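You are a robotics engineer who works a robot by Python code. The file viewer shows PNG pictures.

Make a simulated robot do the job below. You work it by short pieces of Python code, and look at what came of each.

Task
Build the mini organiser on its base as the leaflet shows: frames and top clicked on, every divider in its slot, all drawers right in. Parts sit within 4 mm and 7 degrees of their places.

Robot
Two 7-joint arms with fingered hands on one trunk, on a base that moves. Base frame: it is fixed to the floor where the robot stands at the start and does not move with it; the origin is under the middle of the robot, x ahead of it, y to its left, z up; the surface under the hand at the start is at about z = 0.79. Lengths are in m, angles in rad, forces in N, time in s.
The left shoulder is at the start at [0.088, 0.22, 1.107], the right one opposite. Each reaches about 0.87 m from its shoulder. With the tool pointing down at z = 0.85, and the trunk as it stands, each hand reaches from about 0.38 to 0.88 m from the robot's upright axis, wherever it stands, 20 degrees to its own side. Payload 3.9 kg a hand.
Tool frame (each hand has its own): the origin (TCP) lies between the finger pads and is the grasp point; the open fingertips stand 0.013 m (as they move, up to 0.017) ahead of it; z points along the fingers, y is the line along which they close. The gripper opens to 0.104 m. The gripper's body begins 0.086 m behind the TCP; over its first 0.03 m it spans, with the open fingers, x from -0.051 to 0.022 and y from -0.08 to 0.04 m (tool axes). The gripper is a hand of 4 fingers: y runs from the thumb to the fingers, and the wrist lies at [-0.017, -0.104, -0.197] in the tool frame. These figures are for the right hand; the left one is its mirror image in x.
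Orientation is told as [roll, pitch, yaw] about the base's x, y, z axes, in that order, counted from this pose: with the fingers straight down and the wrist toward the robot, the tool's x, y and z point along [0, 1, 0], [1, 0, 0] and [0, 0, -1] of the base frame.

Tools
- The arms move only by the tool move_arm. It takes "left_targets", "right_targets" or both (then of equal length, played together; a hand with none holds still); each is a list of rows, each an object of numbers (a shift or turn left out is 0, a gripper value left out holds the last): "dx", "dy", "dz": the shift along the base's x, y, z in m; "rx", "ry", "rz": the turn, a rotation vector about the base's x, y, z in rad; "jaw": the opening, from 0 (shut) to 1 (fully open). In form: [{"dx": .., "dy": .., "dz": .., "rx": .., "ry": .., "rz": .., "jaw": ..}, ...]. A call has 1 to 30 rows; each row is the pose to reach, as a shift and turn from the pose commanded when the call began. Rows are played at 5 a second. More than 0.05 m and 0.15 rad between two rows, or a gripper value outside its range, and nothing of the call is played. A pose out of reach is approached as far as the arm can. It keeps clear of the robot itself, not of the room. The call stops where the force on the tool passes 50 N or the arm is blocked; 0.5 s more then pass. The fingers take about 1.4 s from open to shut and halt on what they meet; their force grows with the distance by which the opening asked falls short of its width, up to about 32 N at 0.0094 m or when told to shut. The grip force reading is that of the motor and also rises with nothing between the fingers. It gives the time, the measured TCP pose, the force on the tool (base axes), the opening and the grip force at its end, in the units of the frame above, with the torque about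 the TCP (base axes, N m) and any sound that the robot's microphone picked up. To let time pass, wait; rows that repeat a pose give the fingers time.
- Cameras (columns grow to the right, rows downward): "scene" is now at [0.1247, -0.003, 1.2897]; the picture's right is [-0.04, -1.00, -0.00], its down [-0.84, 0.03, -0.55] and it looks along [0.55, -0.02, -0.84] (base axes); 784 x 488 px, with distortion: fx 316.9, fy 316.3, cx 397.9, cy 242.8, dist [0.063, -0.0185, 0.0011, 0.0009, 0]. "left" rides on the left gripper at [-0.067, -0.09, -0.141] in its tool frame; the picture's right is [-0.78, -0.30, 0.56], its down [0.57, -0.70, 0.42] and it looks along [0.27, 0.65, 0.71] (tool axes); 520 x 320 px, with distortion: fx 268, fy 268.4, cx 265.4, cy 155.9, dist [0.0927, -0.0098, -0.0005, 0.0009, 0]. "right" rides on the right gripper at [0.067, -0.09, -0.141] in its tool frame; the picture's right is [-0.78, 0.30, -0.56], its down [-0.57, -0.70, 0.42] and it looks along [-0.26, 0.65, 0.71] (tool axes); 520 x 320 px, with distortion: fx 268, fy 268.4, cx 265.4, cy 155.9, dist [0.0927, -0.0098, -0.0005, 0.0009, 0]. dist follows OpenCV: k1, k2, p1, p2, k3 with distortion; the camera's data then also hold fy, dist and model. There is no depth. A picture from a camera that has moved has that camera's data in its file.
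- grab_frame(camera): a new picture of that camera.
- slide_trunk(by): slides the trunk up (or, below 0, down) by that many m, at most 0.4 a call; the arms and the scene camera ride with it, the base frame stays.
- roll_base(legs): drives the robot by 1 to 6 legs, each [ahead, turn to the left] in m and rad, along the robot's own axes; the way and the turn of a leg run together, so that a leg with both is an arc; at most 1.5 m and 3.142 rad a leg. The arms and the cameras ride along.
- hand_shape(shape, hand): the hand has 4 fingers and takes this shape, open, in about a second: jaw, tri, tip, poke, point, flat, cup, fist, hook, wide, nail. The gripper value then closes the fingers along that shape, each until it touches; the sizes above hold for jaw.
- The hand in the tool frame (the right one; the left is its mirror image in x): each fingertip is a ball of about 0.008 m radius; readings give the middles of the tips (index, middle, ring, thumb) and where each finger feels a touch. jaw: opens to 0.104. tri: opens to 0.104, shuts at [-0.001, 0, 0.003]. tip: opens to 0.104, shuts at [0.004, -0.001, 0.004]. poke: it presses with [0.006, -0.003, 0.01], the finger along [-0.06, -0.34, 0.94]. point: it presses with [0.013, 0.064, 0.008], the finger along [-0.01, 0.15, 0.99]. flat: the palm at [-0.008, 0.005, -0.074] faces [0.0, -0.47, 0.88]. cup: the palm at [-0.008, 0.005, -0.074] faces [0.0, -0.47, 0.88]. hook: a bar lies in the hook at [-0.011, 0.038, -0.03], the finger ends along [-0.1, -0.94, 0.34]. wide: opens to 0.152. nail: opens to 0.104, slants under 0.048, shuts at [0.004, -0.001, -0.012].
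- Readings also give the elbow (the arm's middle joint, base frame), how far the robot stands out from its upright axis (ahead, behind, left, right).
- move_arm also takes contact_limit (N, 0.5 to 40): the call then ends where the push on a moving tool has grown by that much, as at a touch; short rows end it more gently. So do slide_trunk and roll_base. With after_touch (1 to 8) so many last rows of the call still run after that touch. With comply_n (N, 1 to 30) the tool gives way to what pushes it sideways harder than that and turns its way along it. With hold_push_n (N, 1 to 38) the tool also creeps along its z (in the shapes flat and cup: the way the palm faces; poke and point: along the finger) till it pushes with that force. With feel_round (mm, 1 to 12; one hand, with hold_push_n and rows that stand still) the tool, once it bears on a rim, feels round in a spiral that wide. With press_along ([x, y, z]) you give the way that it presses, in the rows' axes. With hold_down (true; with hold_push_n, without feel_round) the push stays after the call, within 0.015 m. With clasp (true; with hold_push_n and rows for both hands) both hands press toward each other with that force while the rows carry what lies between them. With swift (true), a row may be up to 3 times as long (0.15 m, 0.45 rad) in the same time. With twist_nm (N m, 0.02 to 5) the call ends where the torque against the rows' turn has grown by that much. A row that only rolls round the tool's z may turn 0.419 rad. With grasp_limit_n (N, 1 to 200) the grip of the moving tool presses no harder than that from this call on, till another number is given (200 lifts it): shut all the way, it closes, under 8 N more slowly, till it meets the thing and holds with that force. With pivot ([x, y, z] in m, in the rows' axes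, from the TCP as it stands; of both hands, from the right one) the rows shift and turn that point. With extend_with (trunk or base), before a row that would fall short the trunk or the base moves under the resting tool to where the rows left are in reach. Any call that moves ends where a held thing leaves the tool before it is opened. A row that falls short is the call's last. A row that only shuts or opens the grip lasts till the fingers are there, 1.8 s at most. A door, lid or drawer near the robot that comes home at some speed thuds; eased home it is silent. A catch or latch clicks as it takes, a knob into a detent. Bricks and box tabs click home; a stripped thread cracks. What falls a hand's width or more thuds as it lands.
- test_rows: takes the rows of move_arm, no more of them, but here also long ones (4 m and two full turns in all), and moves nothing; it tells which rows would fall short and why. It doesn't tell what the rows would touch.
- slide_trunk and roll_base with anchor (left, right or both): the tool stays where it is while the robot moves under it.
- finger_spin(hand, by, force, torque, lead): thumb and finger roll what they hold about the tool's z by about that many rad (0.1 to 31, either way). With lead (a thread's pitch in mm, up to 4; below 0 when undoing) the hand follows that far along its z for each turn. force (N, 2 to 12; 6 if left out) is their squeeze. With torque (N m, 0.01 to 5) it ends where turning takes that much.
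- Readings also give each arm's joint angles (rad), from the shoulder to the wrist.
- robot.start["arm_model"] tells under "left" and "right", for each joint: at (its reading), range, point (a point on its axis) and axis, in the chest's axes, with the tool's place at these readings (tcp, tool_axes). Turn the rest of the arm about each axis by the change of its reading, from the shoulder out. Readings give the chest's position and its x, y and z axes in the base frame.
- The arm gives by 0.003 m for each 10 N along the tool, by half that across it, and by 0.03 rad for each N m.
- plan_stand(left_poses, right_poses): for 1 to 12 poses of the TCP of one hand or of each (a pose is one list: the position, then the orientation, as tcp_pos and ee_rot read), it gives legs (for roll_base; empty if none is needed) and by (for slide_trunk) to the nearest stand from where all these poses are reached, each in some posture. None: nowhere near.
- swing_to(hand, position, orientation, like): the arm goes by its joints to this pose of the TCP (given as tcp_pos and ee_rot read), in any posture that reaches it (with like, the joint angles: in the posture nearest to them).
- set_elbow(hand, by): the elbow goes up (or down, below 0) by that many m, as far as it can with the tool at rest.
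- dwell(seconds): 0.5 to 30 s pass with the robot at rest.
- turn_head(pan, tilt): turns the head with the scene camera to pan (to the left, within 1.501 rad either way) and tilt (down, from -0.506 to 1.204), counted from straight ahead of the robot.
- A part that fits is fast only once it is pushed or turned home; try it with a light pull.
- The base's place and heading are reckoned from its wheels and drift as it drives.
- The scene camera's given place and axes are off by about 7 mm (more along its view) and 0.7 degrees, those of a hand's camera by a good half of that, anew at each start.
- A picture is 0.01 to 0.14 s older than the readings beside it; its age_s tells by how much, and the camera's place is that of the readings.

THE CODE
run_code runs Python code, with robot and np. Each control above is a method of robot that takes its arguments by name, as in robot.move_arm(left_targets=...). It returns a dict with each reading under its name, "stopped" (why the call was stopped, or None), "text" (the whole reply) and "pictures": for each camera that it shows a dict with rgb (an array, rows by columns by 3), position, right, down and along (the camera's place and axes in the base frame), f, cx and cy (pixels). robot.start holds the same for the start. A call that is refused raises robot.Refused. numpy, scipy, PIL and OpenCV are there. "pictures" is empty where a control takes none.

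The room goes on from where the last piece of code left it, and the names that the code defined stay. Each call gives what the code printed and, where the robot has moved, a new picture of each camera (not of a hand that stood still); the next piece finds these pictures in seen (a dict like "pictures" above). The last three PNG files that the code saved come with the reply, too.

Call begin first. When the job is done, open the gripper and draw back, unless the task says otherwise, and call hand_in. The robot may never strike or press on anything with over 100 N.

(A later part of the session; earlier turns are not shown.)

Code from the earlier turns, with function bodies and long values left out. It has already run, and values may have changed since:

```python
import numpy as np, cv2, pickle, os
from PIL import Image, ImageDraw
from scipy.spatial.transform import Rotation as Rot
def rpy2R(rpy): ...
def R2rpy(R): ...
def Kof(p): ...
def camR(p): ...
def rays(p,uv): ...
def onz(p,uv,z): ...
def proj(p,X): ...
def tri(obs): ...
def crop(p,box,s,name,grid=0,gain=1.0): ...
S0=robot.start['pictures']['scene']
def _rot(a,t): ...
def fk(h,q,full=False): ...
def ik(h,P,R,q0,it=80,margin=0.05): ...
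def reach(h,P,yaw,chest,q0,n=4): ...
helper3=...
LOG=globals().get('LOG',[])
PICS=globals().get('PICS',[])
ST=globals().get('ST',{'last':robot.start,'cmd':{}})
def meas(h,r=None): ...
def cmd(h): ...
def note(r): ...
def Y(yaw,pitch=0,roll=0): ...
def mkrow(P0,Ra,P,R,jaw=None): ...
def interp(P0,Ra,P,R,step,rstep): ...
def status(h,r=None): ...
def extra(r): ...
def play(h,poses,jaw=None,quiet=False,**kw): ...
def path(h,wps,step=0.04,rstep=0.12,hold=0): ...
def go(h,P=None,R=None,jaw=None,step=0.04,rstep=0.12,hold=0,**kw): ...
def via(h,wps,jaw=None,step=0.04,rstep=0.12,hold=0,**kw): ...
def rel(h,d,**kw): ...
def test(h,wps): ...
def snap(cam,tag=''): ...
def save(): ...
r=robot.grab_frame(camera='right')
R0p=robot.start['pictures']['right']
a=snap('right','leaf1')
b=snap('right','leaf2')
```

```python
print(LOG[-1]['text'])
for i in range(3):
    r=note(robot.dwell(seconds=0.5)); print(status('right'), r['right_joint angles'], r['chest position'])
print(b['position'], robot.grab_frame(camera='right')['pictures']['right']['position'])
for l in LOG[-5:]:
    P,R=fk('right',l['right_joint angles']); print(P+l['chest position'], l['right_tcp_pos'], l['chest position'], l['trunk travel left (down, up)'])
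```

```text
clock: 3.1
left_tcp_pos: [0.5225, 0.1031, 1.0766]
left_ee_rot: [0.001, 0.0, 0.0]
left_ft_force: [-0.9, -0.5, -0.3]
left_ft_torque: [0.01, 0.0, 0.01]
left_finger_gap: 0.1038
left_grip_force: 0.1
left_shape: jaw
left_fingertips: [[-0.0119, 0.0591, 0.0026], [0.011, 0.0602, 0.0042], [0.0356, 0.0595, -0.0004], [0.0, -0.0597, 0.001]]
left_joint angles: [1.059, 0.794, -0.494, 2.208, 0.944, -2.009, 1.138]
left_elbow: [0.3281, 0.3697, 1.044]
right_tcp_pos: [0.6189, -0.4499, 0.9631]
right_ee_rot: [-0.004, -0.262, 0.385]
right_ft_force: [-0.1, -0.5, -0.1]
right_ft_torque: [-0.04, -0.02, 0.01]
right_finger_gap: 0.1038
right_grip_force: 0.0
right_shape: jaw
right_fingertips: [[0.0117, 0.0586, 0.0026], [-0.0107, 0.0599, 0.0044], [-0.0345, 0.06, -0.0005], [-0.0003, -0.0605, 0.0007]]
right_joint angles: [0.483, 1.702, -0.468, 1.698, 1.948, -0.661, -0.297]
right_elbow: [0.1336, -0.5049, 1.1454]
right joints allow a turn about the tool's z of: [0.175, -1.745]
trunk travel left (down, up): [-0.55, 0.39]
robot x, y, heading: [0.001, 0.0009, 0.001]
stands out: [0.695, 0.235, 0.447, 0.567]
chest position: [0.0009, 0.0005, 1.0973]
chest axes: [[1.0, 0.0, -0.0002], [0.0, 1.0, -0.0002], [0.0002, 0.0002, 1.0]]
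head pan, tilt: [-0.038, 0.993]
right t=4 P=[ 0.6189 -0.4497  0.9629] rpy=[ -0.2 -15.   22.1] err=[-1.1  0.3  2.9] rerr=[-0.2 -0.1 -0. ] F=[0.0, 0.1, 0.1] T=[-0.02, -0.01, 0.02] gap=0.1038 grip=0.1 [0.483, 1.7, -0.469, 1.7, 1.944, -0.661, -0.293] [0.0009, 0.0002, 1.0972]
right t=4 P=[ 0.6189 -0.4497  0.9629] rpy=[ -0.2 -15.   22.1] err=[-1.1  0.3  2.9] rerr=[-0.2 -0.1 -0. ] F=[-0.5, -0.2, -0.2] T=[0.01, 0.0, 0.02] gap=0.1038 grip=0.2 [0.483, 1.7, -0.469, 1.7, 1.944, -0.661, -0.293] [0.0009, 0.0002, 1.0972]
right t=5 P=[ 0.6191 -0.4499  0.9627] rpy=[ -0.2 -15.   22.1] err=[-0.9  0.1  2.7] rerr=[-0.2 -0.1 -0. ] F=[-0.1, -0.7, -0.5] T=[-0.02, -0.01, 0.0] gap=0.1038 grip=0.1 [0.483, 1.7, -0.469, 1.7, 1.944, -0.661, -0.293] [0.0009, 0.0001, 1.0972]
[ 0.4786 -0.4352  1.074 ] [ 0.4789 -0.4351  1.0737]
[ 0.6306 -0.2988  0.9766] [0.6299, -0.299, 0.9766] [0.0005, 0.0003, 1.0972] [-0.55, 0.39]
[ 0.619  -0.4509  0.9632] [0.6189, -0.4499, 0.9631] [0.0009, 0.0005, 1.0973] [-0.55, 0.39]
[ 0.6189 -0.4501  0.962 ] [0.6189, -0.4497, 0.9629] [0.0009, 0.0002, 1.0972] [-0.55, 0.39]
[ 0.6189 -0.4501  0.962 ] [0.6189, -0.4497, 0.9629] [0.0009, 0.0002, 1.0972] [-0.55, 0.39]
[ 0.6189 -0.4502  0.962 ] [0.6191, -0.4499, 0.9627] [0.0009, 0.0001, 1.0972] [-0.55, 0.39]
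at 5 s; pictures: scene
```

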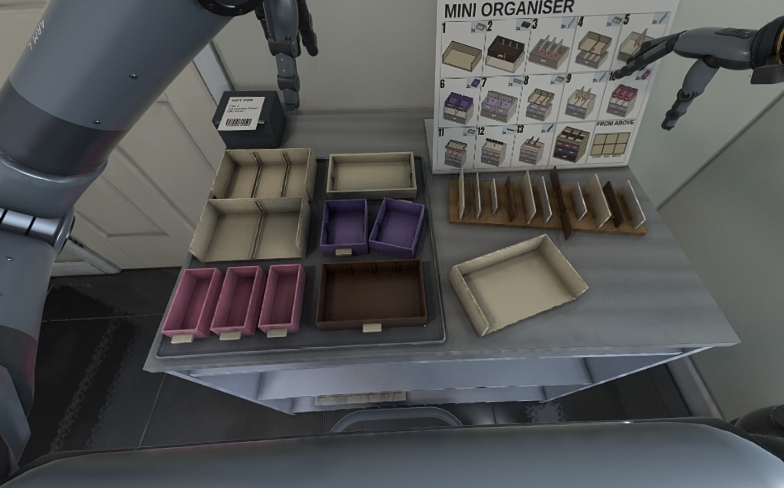

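```python
def sheet(ps,name,s=1.5,gain=1.4,cols=2):
    ims=[crop(p,(0,0,p['rgb'].shape[1],p['rgb'].shape[0]),s,None,gain=gain) for p in ps]
    w=max(i.width for i in ims); h=max(i.height for i in ims); rows=(len(ims)+cols-1)//cols
    S=Image.new('RGB',(w*cols,h*rows))
    for k,(i,p) in enumerate(zip(ims,ps)):
        ImageDraw.Draw(i).text((5,5),f"#{p.get('id')} {p.get('tag')}",fill=(255,255,0)); S.paste(i,((k%cols)*w,(k//cols)*h))
    S.save(name)
def extra(r):
    keys=('clock','left_','right_','trunk travel','robot x','stands out','chest','head pan','right joints allow','left joints allow')
    return ' | '.join(l for l in r['text'].split('\n') if l.strip() and not l.startswith(keys) and not l.startswith('at '))
views=[((0.58,-0.45,0.93),Y(10)),((0.58,-0.33,0.93),Y(30)),((0.58,-0.42,0.93),Y(60)),((0.56,-0.3,0.93),Y(80)),((0.56,-0.43,0.93),Y(90)),((0.42,-0.33,0.93),Y(90))]
print(test('right',views))
out=[]
for P,R in views:
    go('right',P,R,hold=2); out.append(snap('right','survey'))
    print(ST['last']['right_joint angles'],ST['last']['chest position'])
sheet(out,'a.png')
```

```text
every row is in reach
right fingertips at the last pose, as now bent (base frame): [[0.408, -0.271, 0.927], [0.431, -0.27, 0.926], [0.455, -0.27, 0.93], [0.42, -0.39, 0.929]]
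right t=6 P=[ 0.5801 -0.4508  0.9312] rpy=[ 0.2 -0.2 10. ] err=[ 0.1 -0.8  1.2] rerr=[ 0.3 -0.1  0. ] F=[0.5, -0.5, 0.1] T=[-0.03, 0.01, 0.02] gap=0.1038 grip=0.1
[0.538, 1.745, -0.586, 1.833, 1.628, -0.819, 0.188] [0.0009, 0.0001, 1.0972]
right t=7 P=[ 0.5795 -0.3304  0.9277] rpy=[ 0.1 -0.2 30.2] err=[-0.5 -0.4 -2.3] rerr=[ 0.2 -0.1  0.2] F=[0.2, -0.4, 0.1] T=[-0.01, -0.01, -0.02] gap=0.1038 grip=0.0
[0.623, 1.581, -0.567, 1.962, 1.614, -0.922, 0.042] [0.0008, -0.0001, 1.0972]
right t=9 P=[ 0.5791 -0.4193  0.9275] rpy=[-0.1  0.1 60.2] err=[-0.9  0.7 -2.5] rerr=[-0.2 -0.   0.2] F=[0.0, 1.5, 0.6] T=[0.0, -0.04, 0.03] gap=0.1038 grip=0.0
[0.71, 1.435, -0.496, 1.463, 2.012, -1.33, -0.904] [0.0005, 0.0003, 1.0973]
right t=10 P=[ 0.5608 -0.2987  0.929 ] rpy=[ 0.1  0.1 80.2] err=[ 0.8  1.3 -1. ] rerr=[-0.1  0.1  0.2] F=[-0.6, -0.4, 1.0] T=[0.02, -0.01, -0.04] gap=0.1038 grip=0.1
[0.785, 1.319, -0.527, 1.663, 2.004, -1.41, -0.927] [-0.0008, 0.0002, 1.0984]
right t=12 P=[ 0.56   -0.4268  0.9314] rpy=[ 0.1 -0.1 89.8] err=[0.  3.2 1.4] rerr=[ 0.1  0.1 -0.2] F=[-0.5, -0.3, 0.5] T=[-0.01, 0.02, 0.03] gap=0.1038 grip=0.1
[0.841, 1.279, -0.487, 1.237, 2.014, -1.74, -1.372] [0.0004, 0.0007, 1.0984]
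right t=13 P=[ 0.4177 -0.3271  0.9286] rpy=[-0.2 -0.1 90.1] err=[-2.3  2.9 -1.4] rerr=[ 0.1 -0.2  0.1] F=[-0.7, 0.2, -0.4] T=[-0.02, -0.05, 0.01] gap=0.1039 grip=0.1
[0.356, 1.958, -0.347, 2.03, 2.557, -1.21, -1.337] [0.0007, 0.0005, 1.0924]
at 13 s; pictures: scene, right, a.png
```

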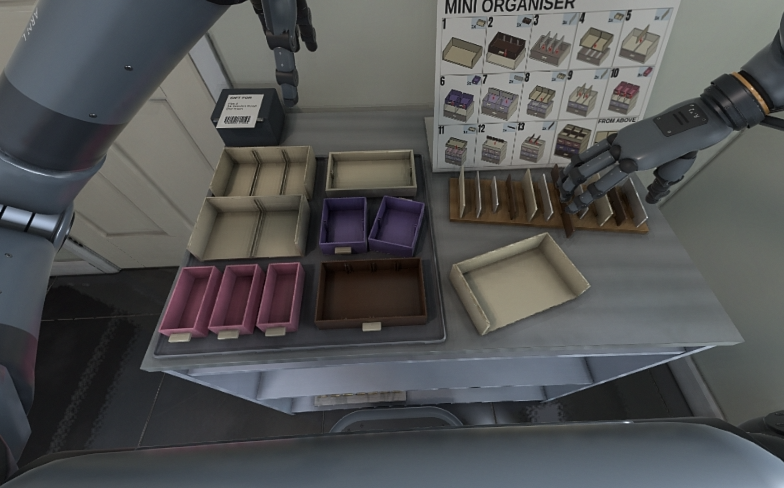

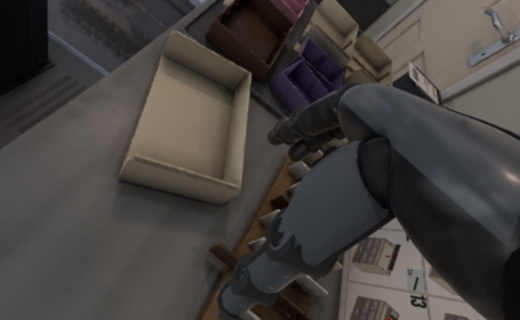

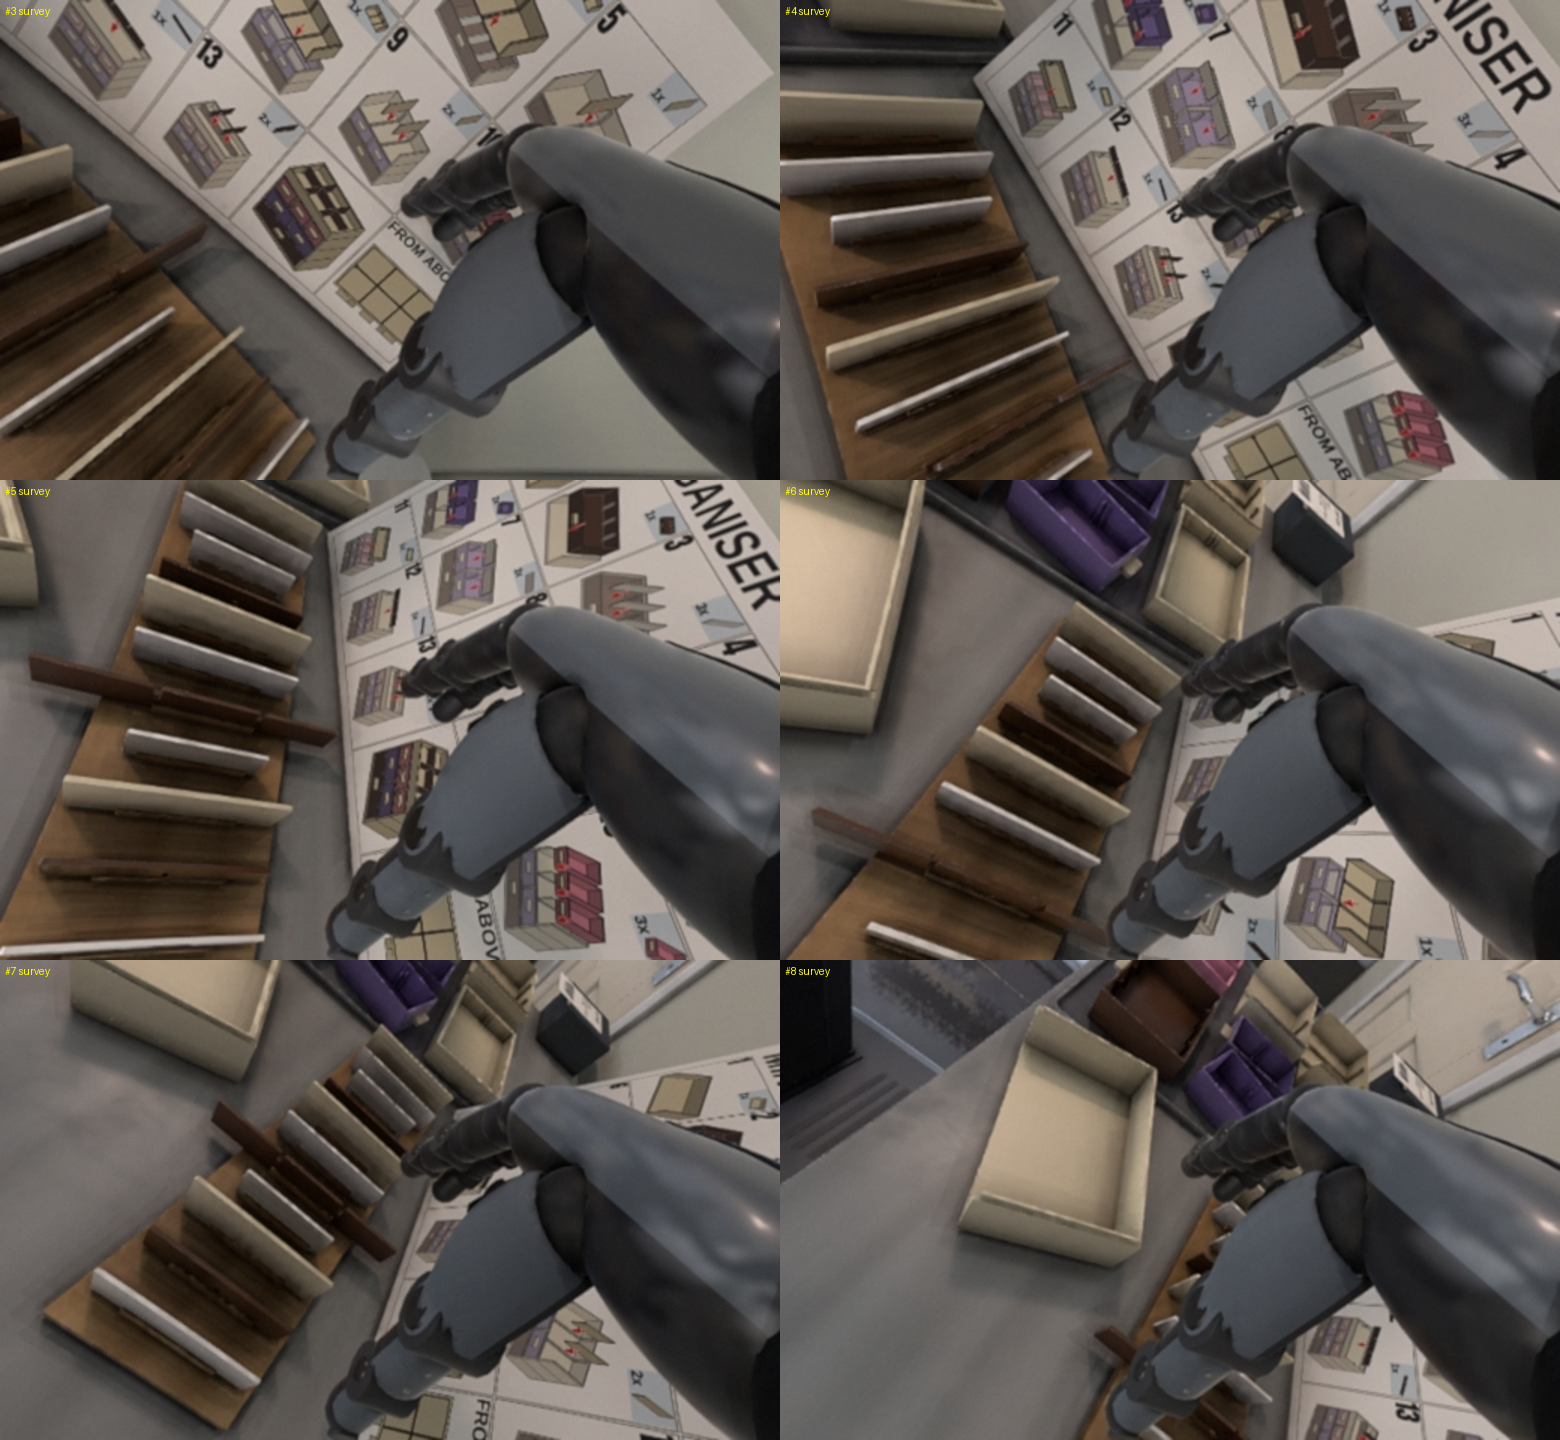

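```python
note(robot.turn_head(pan=-1.0,tilt=0.7)); a=snap('scene','right side')
note(robot.turn_head(pan=1.0,tilt=0.7)); b=snap('scene','left side')
note(robot.turn_head(pan=-0.3,tilt=1.0)); c=snap('scene','mid')
sheet([a,b],'a.png',s=1.3,cols=1,gain=1.2)
print(onz(S0,[(690,360),(700,380),(715,405)],0))
print(ST['last']['right_elbow'],ST['last']['stands out'])
```

```text
[[ 0.3944 -1.1171  0.    ]
 [ 0.3246 -1.1144  0.    ]
 [ 0.2434 -1.12    0.    ]]
[0.0987, -0.4944, 1.2013] [0.601, 0.235, 0.445, 0.567]
at 19 s; pictures: scene, a.png
```

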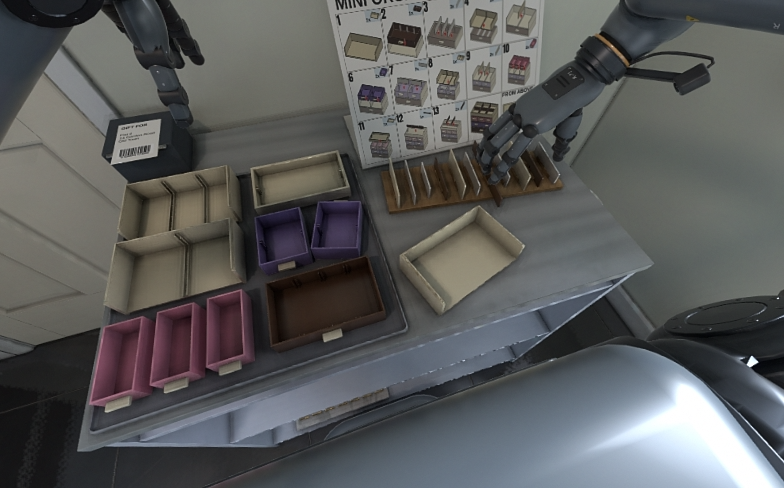

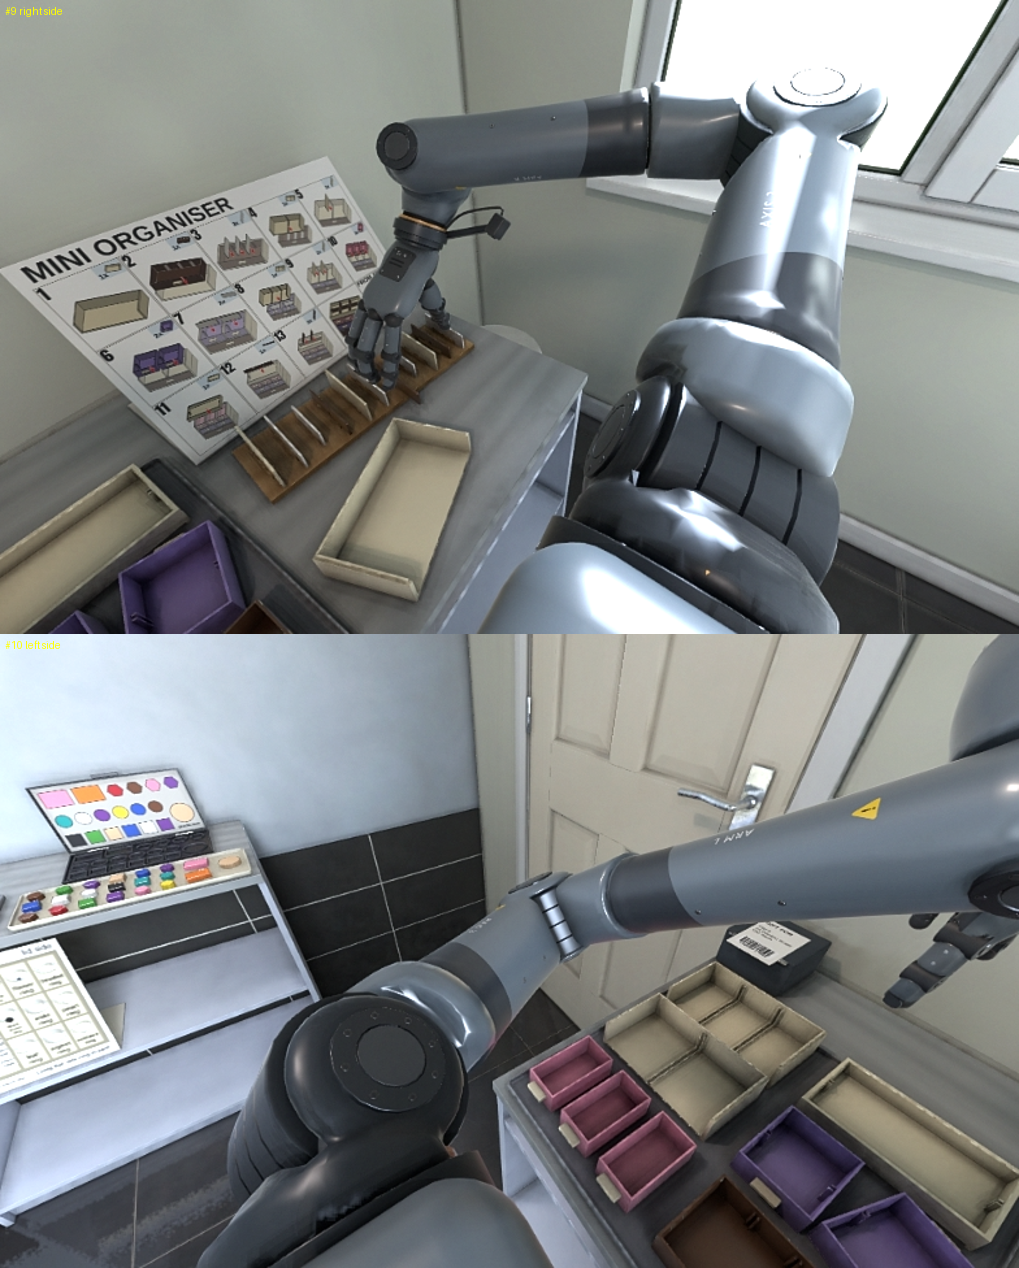

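```python
note(robot.turn_head(pan=-0.038,tilt=0.993))
views=[((0.42,-0.25,0.92),Y(110)),((0.40,-0.32,0.91),Y(110)),((0.44,-0.28,0.92),Y(70,10)),((0.46,-0.30,0.93),Y(60,20))]
print(test('right',views))
out=[]
for P,R in views[:3]:
    go('right',P,R,hold=2); out.append(snap('right','base'))
    print(ST['last']['right_joint angles'],ST['last']['chest position'])
go('right',(0.45,-0.42,1.0),Y(90))
views=[((0.62,0.08,0.95),Y(0)),((0.62,0.12,0.95),Y(-45)),((0.55,0.13,0.94),Y(-70)),((0.42,0.15,0.94),Y(-90)),((0.40,0.36,0.94),Y(-90)),((0.52,0.36,0.95),Y(-80)),((0.62,0.33,0.96),Y(-45)),((0.55,0.32,0.96),Y(-10))]
print(test('left',views))
sheet(out,'a.png')
```

```text
every row is in reach
right fingertips at the last pose, as now bent (base frame): [[0.477, -0.247, 0.907], [0.497, -0.258, 0.905], [0.519, -0.268, 0.909], [0.432, -0.349, 0.949]]
right t=22 P=[ 0.4173 -0.2483  0.9192] rpy=[  0.1   0.1 109.9] err=[-2.7  1.7 -0.8] rerr=[-0.1  0.1 -0.1] F=[-1.0, -1.0, -0.8] T=[0.02, 0.0, -0.03] gap=0.1039 grip=0.1
[0.555, 1.555, -0.368, 2.108, 2.279, -1.457, -1.206] [0.0012, 0.0004, 1.0923]
right t=23 P=[ 0.399  -0.3165  0.9101] rpy=[  0.    0.  109.9] err=[-1.   3.5  0.1] rerr=[-0.   0.  -0.1] F=[-0.2, 0.0, -0.1] T=[0.01, 0.02, -0.01] gap=0.1039 grip=0.1
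[0.337, 1.77, -0.276, 2.04, 2.419, -1.44, -1.475] [0.0011, 0.0007, 1.0919]
right t=24 P=[ 0.441  -0.2792  0.9186] rpy=[-0.2 10.1 69.9] err=[ 1.   0.8 -1.4] rerr=[-0.2 -0.2 -0.1] F=[-0.9, -0.1, -0.9] T=[0.04, 0.04, 0.02] gap=0.1039 grip=0.0
[0.424, 1.794, -0.314, 2.241, 2.065, -1.101, -0.583] [0.0006, 0.0006, 1.092]
right t=26 P=[ 0.4518 -0.4201  0.9985] rpy=[-0.1 -0.1 90.1] err=[ 1.8 -0.1 -1.5] rerr=[ 0.1 -0.1  0.1] F=[0.2, 0.6, 0.3] T=[-0.02, 0.04, 0.03] gap=0.1039 grip=0.1
every row is in reach
left fingertips at the last pose, as now bent (base frame): [[0.606, 0.297, 0.957], [0.611, 0.32, 0.956], [0.615, 0.344, 0.96], [0.491, 0.33, 0.959]]
at 26 s; pictures: scene, right, a.png
```

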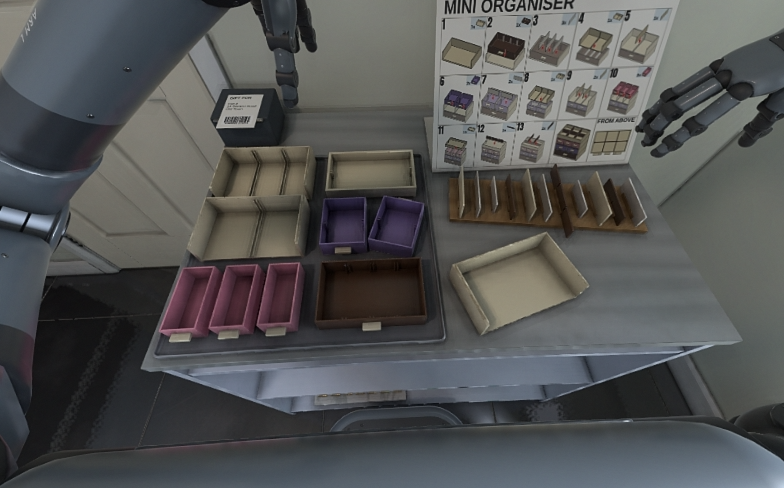

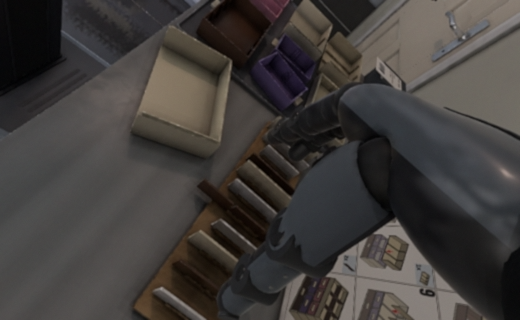

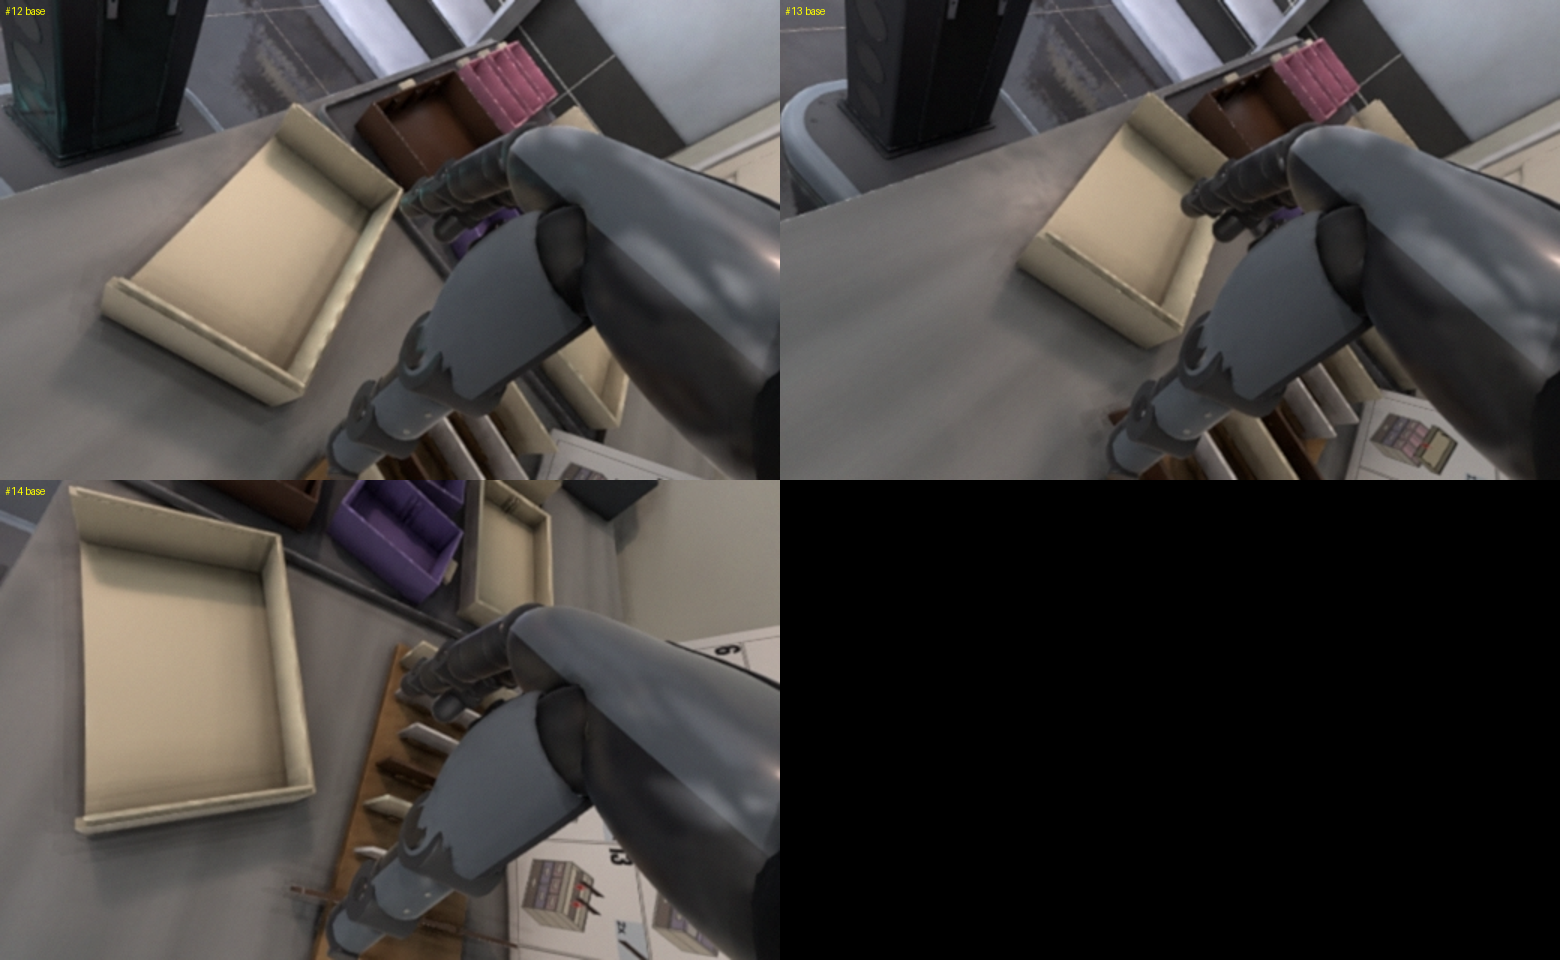

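```python
out=[]
for P,R in views:
    go('left',P,R,hold=2); out.append(snap('left','tray'))
    print(ST['last']['left_joint angles'],ST['last']['chest position'])
sheet(out[:4],'a.png'); sheet(out[4:],'b.png'); save()
```

```text
left t=28 P=[0.6194 0.0794 0.9479] rpy=[0.1 0.  0. ] err=[-0.6 -0.6 -2.1] rerr=[0.1 0.  0. ] F=[0.4, 0.0, 0.6] T=[0.01, -0.03, 0.0] gap=0.1038 grip=0.1
[1.086, 0.836, -0.89, 1.927, 0.805, -1.55, 1.15] [-0.0005, -0.0009, 1.0903]
left t=30 P=[0.6199 0.1209 0.9509] rpy=[  0.2  -0.1 -44.9] err=[-0.1  0.9  0.9] rerr=[ 0.1 -0.2  0.1] F=[-0.9, -0.1, 0.6] T=[-0.04, -0.02, -0.01] gap=0.1038 grip=0.0
[0.983, 1.002, -0.698, 1.859, 1.319, -1.23, 0.166] [0.0, -0.0011, 1.0903]
left t=31 P=[0.5511 0.1308 0.9388] rpy=[  0.1  -0.1 -69.8] err=[ 1.1  0.8 -1.2] rerr=[-0.  -0.1  0.2] F=[0.3, 0.0, 0.5] T=[0.01, 0.0, -0.02] gap=0.1038 grip=0.0
[0.857, 1.103, -0.579, 1.984, 1.635, -1.267, -0.281] [-0.0003, -0.0008, 1.0897]
left t=32 P=[0.4227 0.1508 0.9367] rpy=[ -0.2  -0.1 -90. ] err=[ 2.7  0.8 -3.3] rerr=[-0.1  0.2  0. ] F=[0.8, -0.1, -0.6] T=[0.02, 0.01, 0.02] gap=0.1038 grip=0.2
[0.586, 1.358, -0.316, 2.309, 1.983, -1.29, -0.564] [0.0007, -0.001, 1.0877]
left t=34 P=[0.3985 0.3601 0.9413] rpy=[ -0.1   0.  -90. ] err=[-1.5  0.1  1.3] rerr=[-0.   0.1  0. ] F=[0.1, 0.1, 0.3] T=[-0.02, 0.02, -0.02] gap=0.1038 grip=0.0
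[-0.225, 1.513, 0.468, 2.023, 2.232, -1.553, -1.122] [-0.0011, -0.0005, 1.0909]
left t=35 P=[0.5205 0.3591 0.9539] rpy=[ -0.4  -0.2 -80. ] err=[ 0.5 -0.9  3.9] rerr=[-0.2  0.4 -0. ] F=[0.3, 0.3, 0.3] T=[-0.02, -0.04, 0.01] gap=0.1038 grip=0.1
[0.562, 1.401, -0.213, 1.681, 2.059, -1.562, -0.972] [-0.0011, 0.0008, 1.0887]
left t=37 P=[0.6235 0.3302 0.9601] rpy=[ -0.5   0.  -44.7] err=[3.5 0.2 0.1] rerr=[-0.3  0.3  0.3] F=[0.4, -0.2, -0.4] T=[0.03, -0.06, -0.03] gap=0.1038 grip=0.1
[0.796, 1.283, -0.445, 1.634, 1.681, -1.279, -0.342] [-0.0008, 0.0005, 1.0875]
left t=39 P=[0.5527 0.3197 0.9598] rpy=[  0.1  -0.1 -10.1] err=[ 2.7 -0.3 -0.2] rerr=[ 0.  -0.1 -0.1] F=[0.1, 0.1, -0.1] T=[0.02, -0.03, 0.0] gap=0.1038 grip=0.1
[0.456, 1.665, -0.337, 2.169, 1.365, -1.035, 0.614] [-0.0003, 0.0006, 1.0875]
at 39 s; pictures: scene, left, a.png, b.png
```

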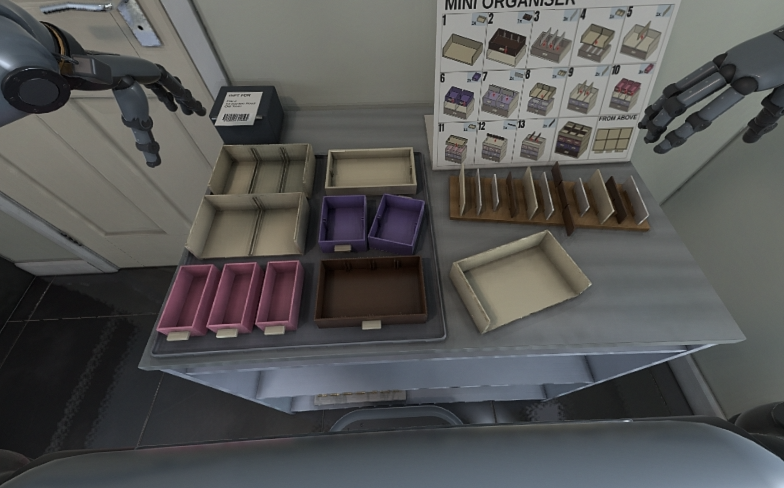

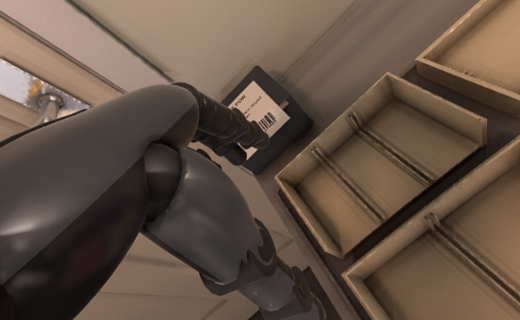

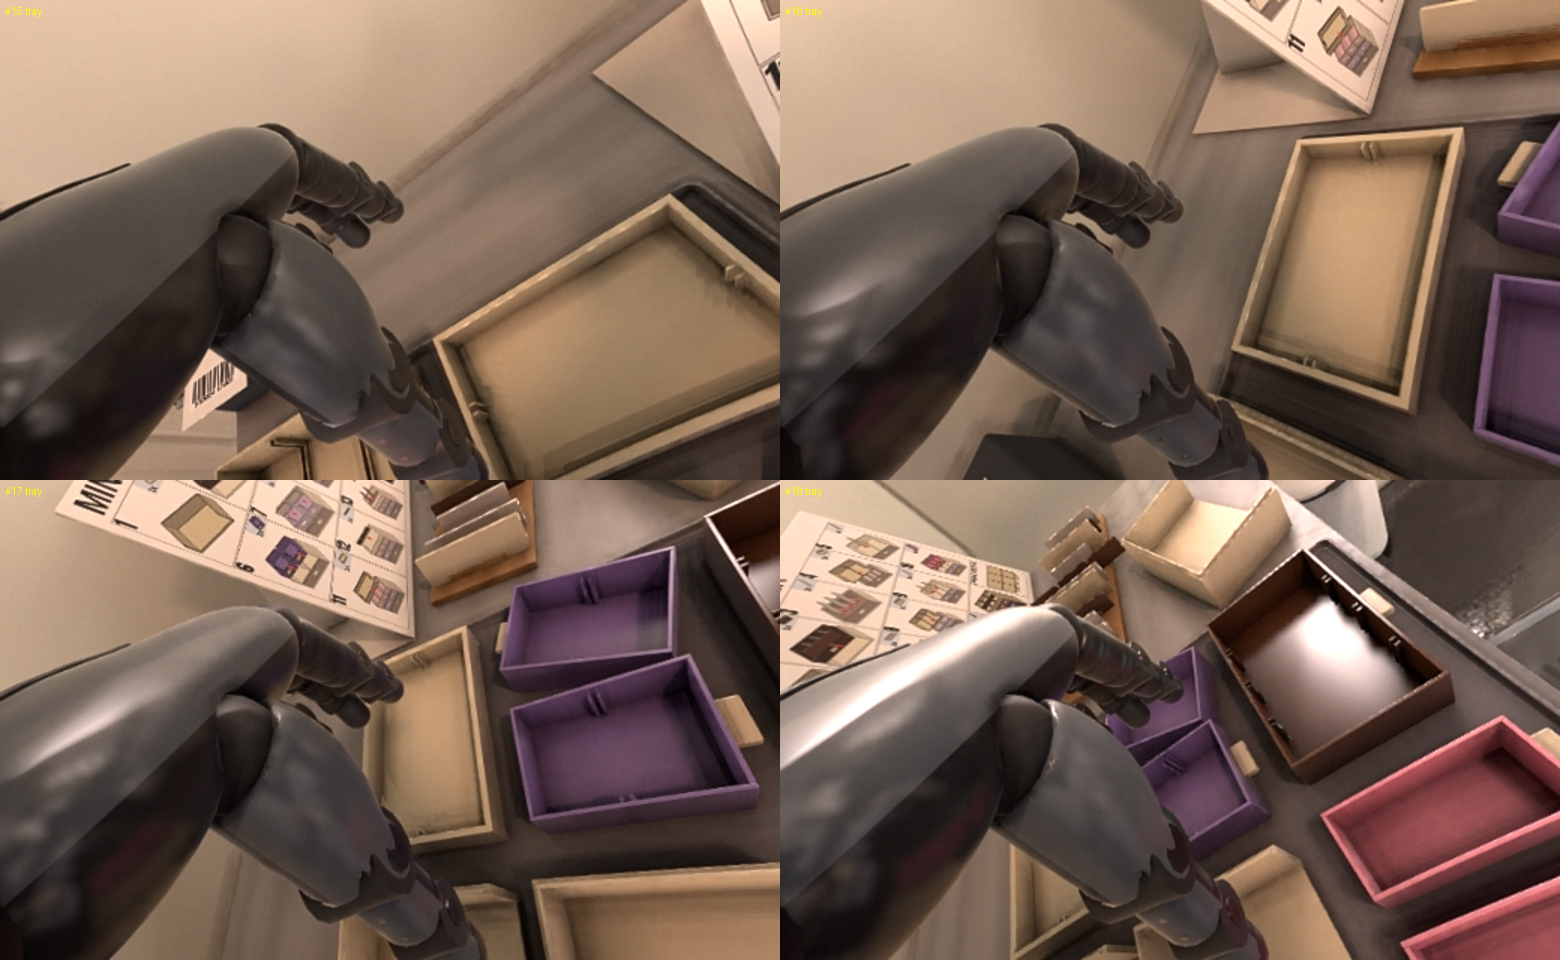

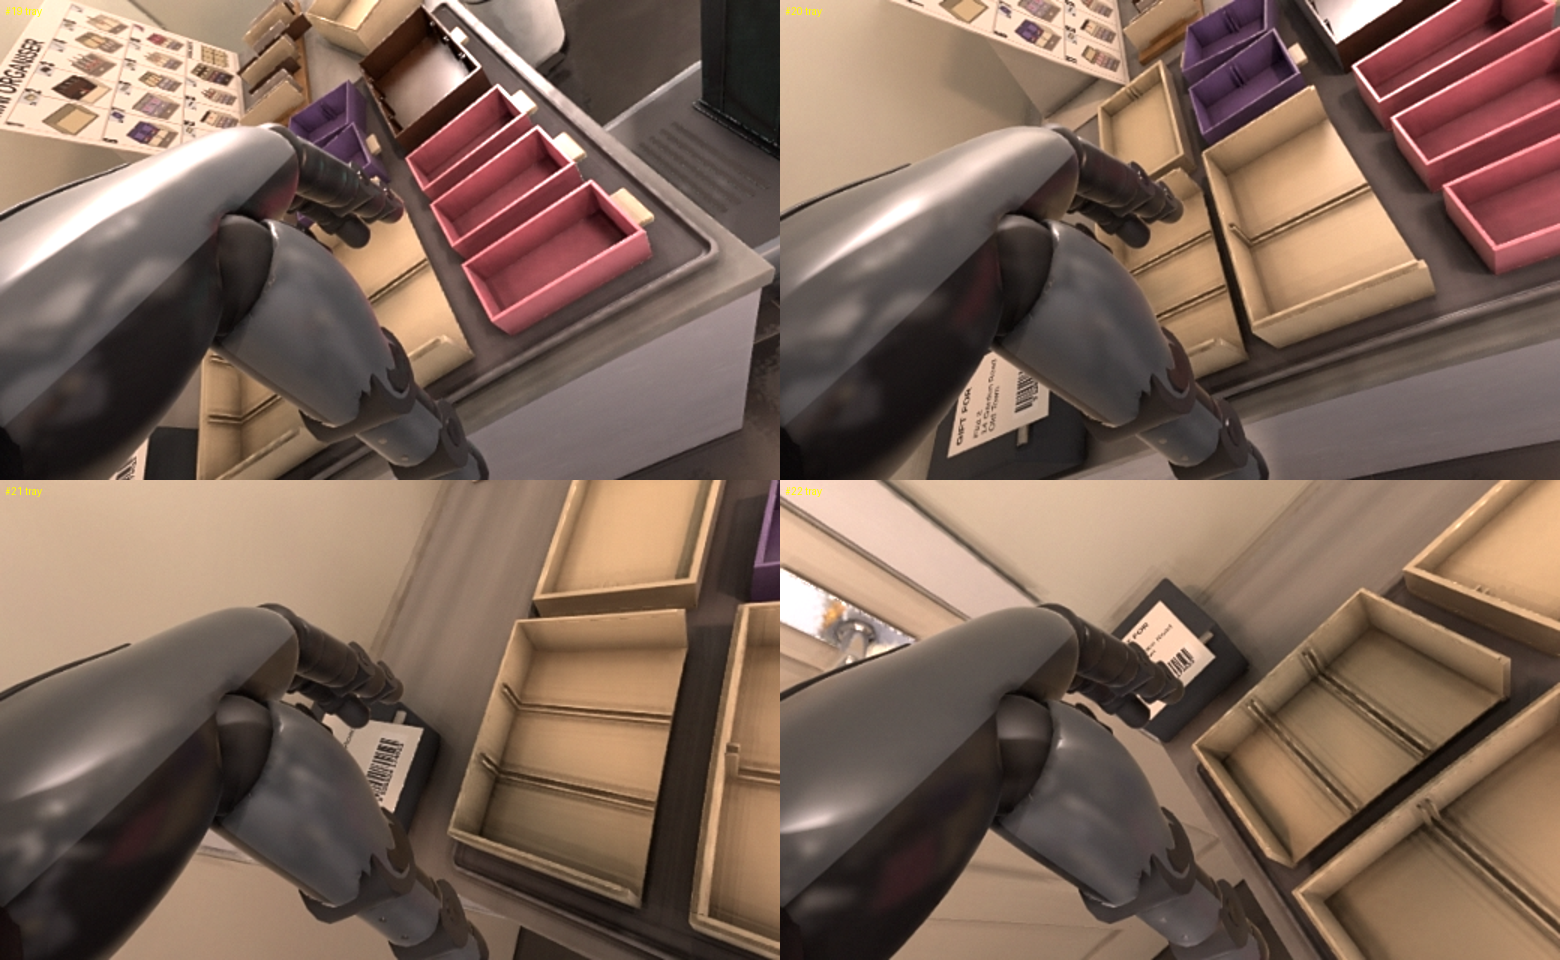

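```python
views=[((0.58,0.0,1.0),Y(-45)),((0.62,-0.10,1.0),Y(-35)),((0.60,-0.17,0.97),Y(0,-15)),((0.58,-0.16,1.0),Y(20,-25)),((0.58,-0.18,0.96),Y(-20,-10,20)),((0.62,-0.1,0.98),Y(-55,-15,-15)),((0.55,-0.14,1.05),Y(-20,0,-10))]
print(test('left',views))
out=[]
for P,R in views:
    go('left',P,R,hold=3); out.append(snap('left','cal'))
sheet(out[1:],'a.png')
go('left',(0.5,0.25,1.02),Y(-70))
views=[((0.60,-0.38,1.0),Y(45)),((0.60,-0.42,0.97),Y(-15,-20)),((0.6,-0.38,0.96),Y(20,-10,-20)),((0.62,-0.36,0.98),Y(55,-15,15)),((0.55,-0.36,1.05),Y(20,0,10))]
print(test('right',views))
out=[]
for P,R in views:
    go('right',P,R,hold=3); out.append(snap('right','cal'))
sheet(out,'b.png')
go('right',(0.45,-0.45,1.02),Y(90),hold=2); snap('scene','cal'); save()
```

```text
every row is in reach
left fingertips at the last pose, as now bent (base frame): [[0.601, -0.172, 1.049], [0.61, -0.151, 1.044], [0.618, -0.129, 1.044], [0.494, -0.12, 1.049]]
left t=42 P=[0.5809 0.0016 1.0022] rpy=[  0.1   0.2 -44.9] err=[0.9 1.6 2.2] rerr=[0.2 0.1 0.1] F=[0.6, -0.6, -0.3] T=[0.01, 0.02, 0.02] gap=0.1038 grip=0.0
left t=43 P=[ 0.6186 -0.1001  1.0014] rpy=[ -0.2  -0.2 -34.8] err=[-1.4 -0.1  1.4] rerr=[-0.3 -0.   0.2] F=[0.5, -0.4, -0.3] T=[-0.01, -0.04, -0.03] gap=0.1039 grip=0.1
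left t=45 P=[ 0.6002 -0.1714  0.9711] rpy=[ -0.2 -15.1   0.1] err=[ 0.2 -1.4  1.1] rerr=[-0.2 -0.1 -0. ] F=[0.3, -0.6, 0.4] T=[0.0, 0.04, 0.02] gap=0.1039 grip=0.1
left t=46 P=[ 0.5797 -0.161   1.0026] rpy=[ -0.1 -25.1  20.1] err=[-0.3 -1.   2.6] rerr=[-0.  -0.1  0. ] F=[-0.1, 0.5, -0.1] T=[-0.02, 0.0, 0.0] gap=0.1039 grip=0.0
left t=48 P=[ 0.5804 -0.1814  0.9619] rpy=[ 20.1 -10.  -20.1] err=[ 0.4 -1.4  1.9] rerr=[ 0.1 -0.1 -0. ] F=[0.1, -0.1, 0.0] T=[-0.02, -0.01, -0.03] gap=0.1039 grip=0.1
left t=51 P=[ 0.6201 -0.1004  0.9799] rpy=[-15.3 -15.1 -54.9] err=[ 0.1 -0.4 -0.1] rerr=[-0.3  0.2 -0. ] F=[0.7, 0.0, -1.0] T=[0.01, -0.01, -0.01] gap=0.1039 grip=0.1
left t=53 P=[ 0.5488 -0.1413  1.0486] rpy=[-10.3  -0.1 -19.8] err=[-1.2 -1.3 -1.4] rerr=[-0.3  0.   0.2] F=[0.0, 0.0, -0.1] T=[-0.01, -0.05, 0.02] gap=0.1039 grip=0.0
left t=55 P=[0.5001 0.2516 1.0218] rpy=[  0.1  -0.1 -70.4] err=[0.1 1.6 1.8] rerr=[-0.  -0.1 -0.4] F=[0.5, 0.7, 0.4] T=[-0.02, 0.01, 0.02] gap=0.1039 grip=0.0
every row is in reach
right fingertips at the last pose, as now bent (base frame): [[0.601, -0.328, 1.049], [0.61, -0.349, 1.044], [0.618, -0.372, 1.043], [0.494, -0.38, 1.049]]
right t=57 P=[ 0.602 -0.381  1.   ] rpy=[-0.1 -0.1 45. ] err=[ 2. -1.  0.] rerr=[-0.  -0.1 -0. ] F=[0.4, 0.6, 0.2] T=[-0.04, -0.01, 0.0] gap=0.1039 grip=0.0
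right t=60 P=[ 0.5977 -0.4199  0.9695] rpy=[  0.1 -19.8 -15.1] err=[-2.3  0.1 -0.5] rerr=[ 0.1  0.2 -0.1] F=[-0.2, 0.4, 0.5] T=[0.01, 0.02, -0.04] gap=0.1039 grip=0.1
right t=62 P=[ 0.5994 -0.3804  0.9604] rpy=[-19.9  -9.8  20. ] err=[-0.6 -0.4  0.4] rerr=[-0.   0.2  0. ] F=[-0.1, -0.3, 0.3] T=[0.01, 0.0, -0.02] gap=0.1039 grip=0.1
right t=64 P=[ 0.6195 -0.359   0.9802] rpy=[ 15.  -15.2  55. ] err=[-0.5  1.   0.2] rerr=[ 0.2 -0.2 -0. ] F=[-0.2, -0.6, 0.3] T=[-0.03, 0.03, 0.0] gap=0.1039 grip=0.2
right t=66 P=[ 0.55   -0.3589  1.0491] rpy=[10.1 -0.2 20.1] err=[ 0.   1.1 -0.9] rerr=[ 0.1 -0.1  0.1] F=[-0.4, -0.4, -0.4] T=[0.01, 0.01, 0.0] gap=0.1039 grip=0.0
right t=69 P=[ 0.4505 -0.451   1.0203] rpy=[-0.1  0.2 90.1] err=[ 0.5 -1.   0.3] rerr=[-0.2 -0.1  0.1] F=[0.5, -0.7, 0.3] T=[0.01, 0.0, 0.02] gap=0.1039 grip=0.0
at 69 s; pictures: scene, right, left, a.png, b.png
```

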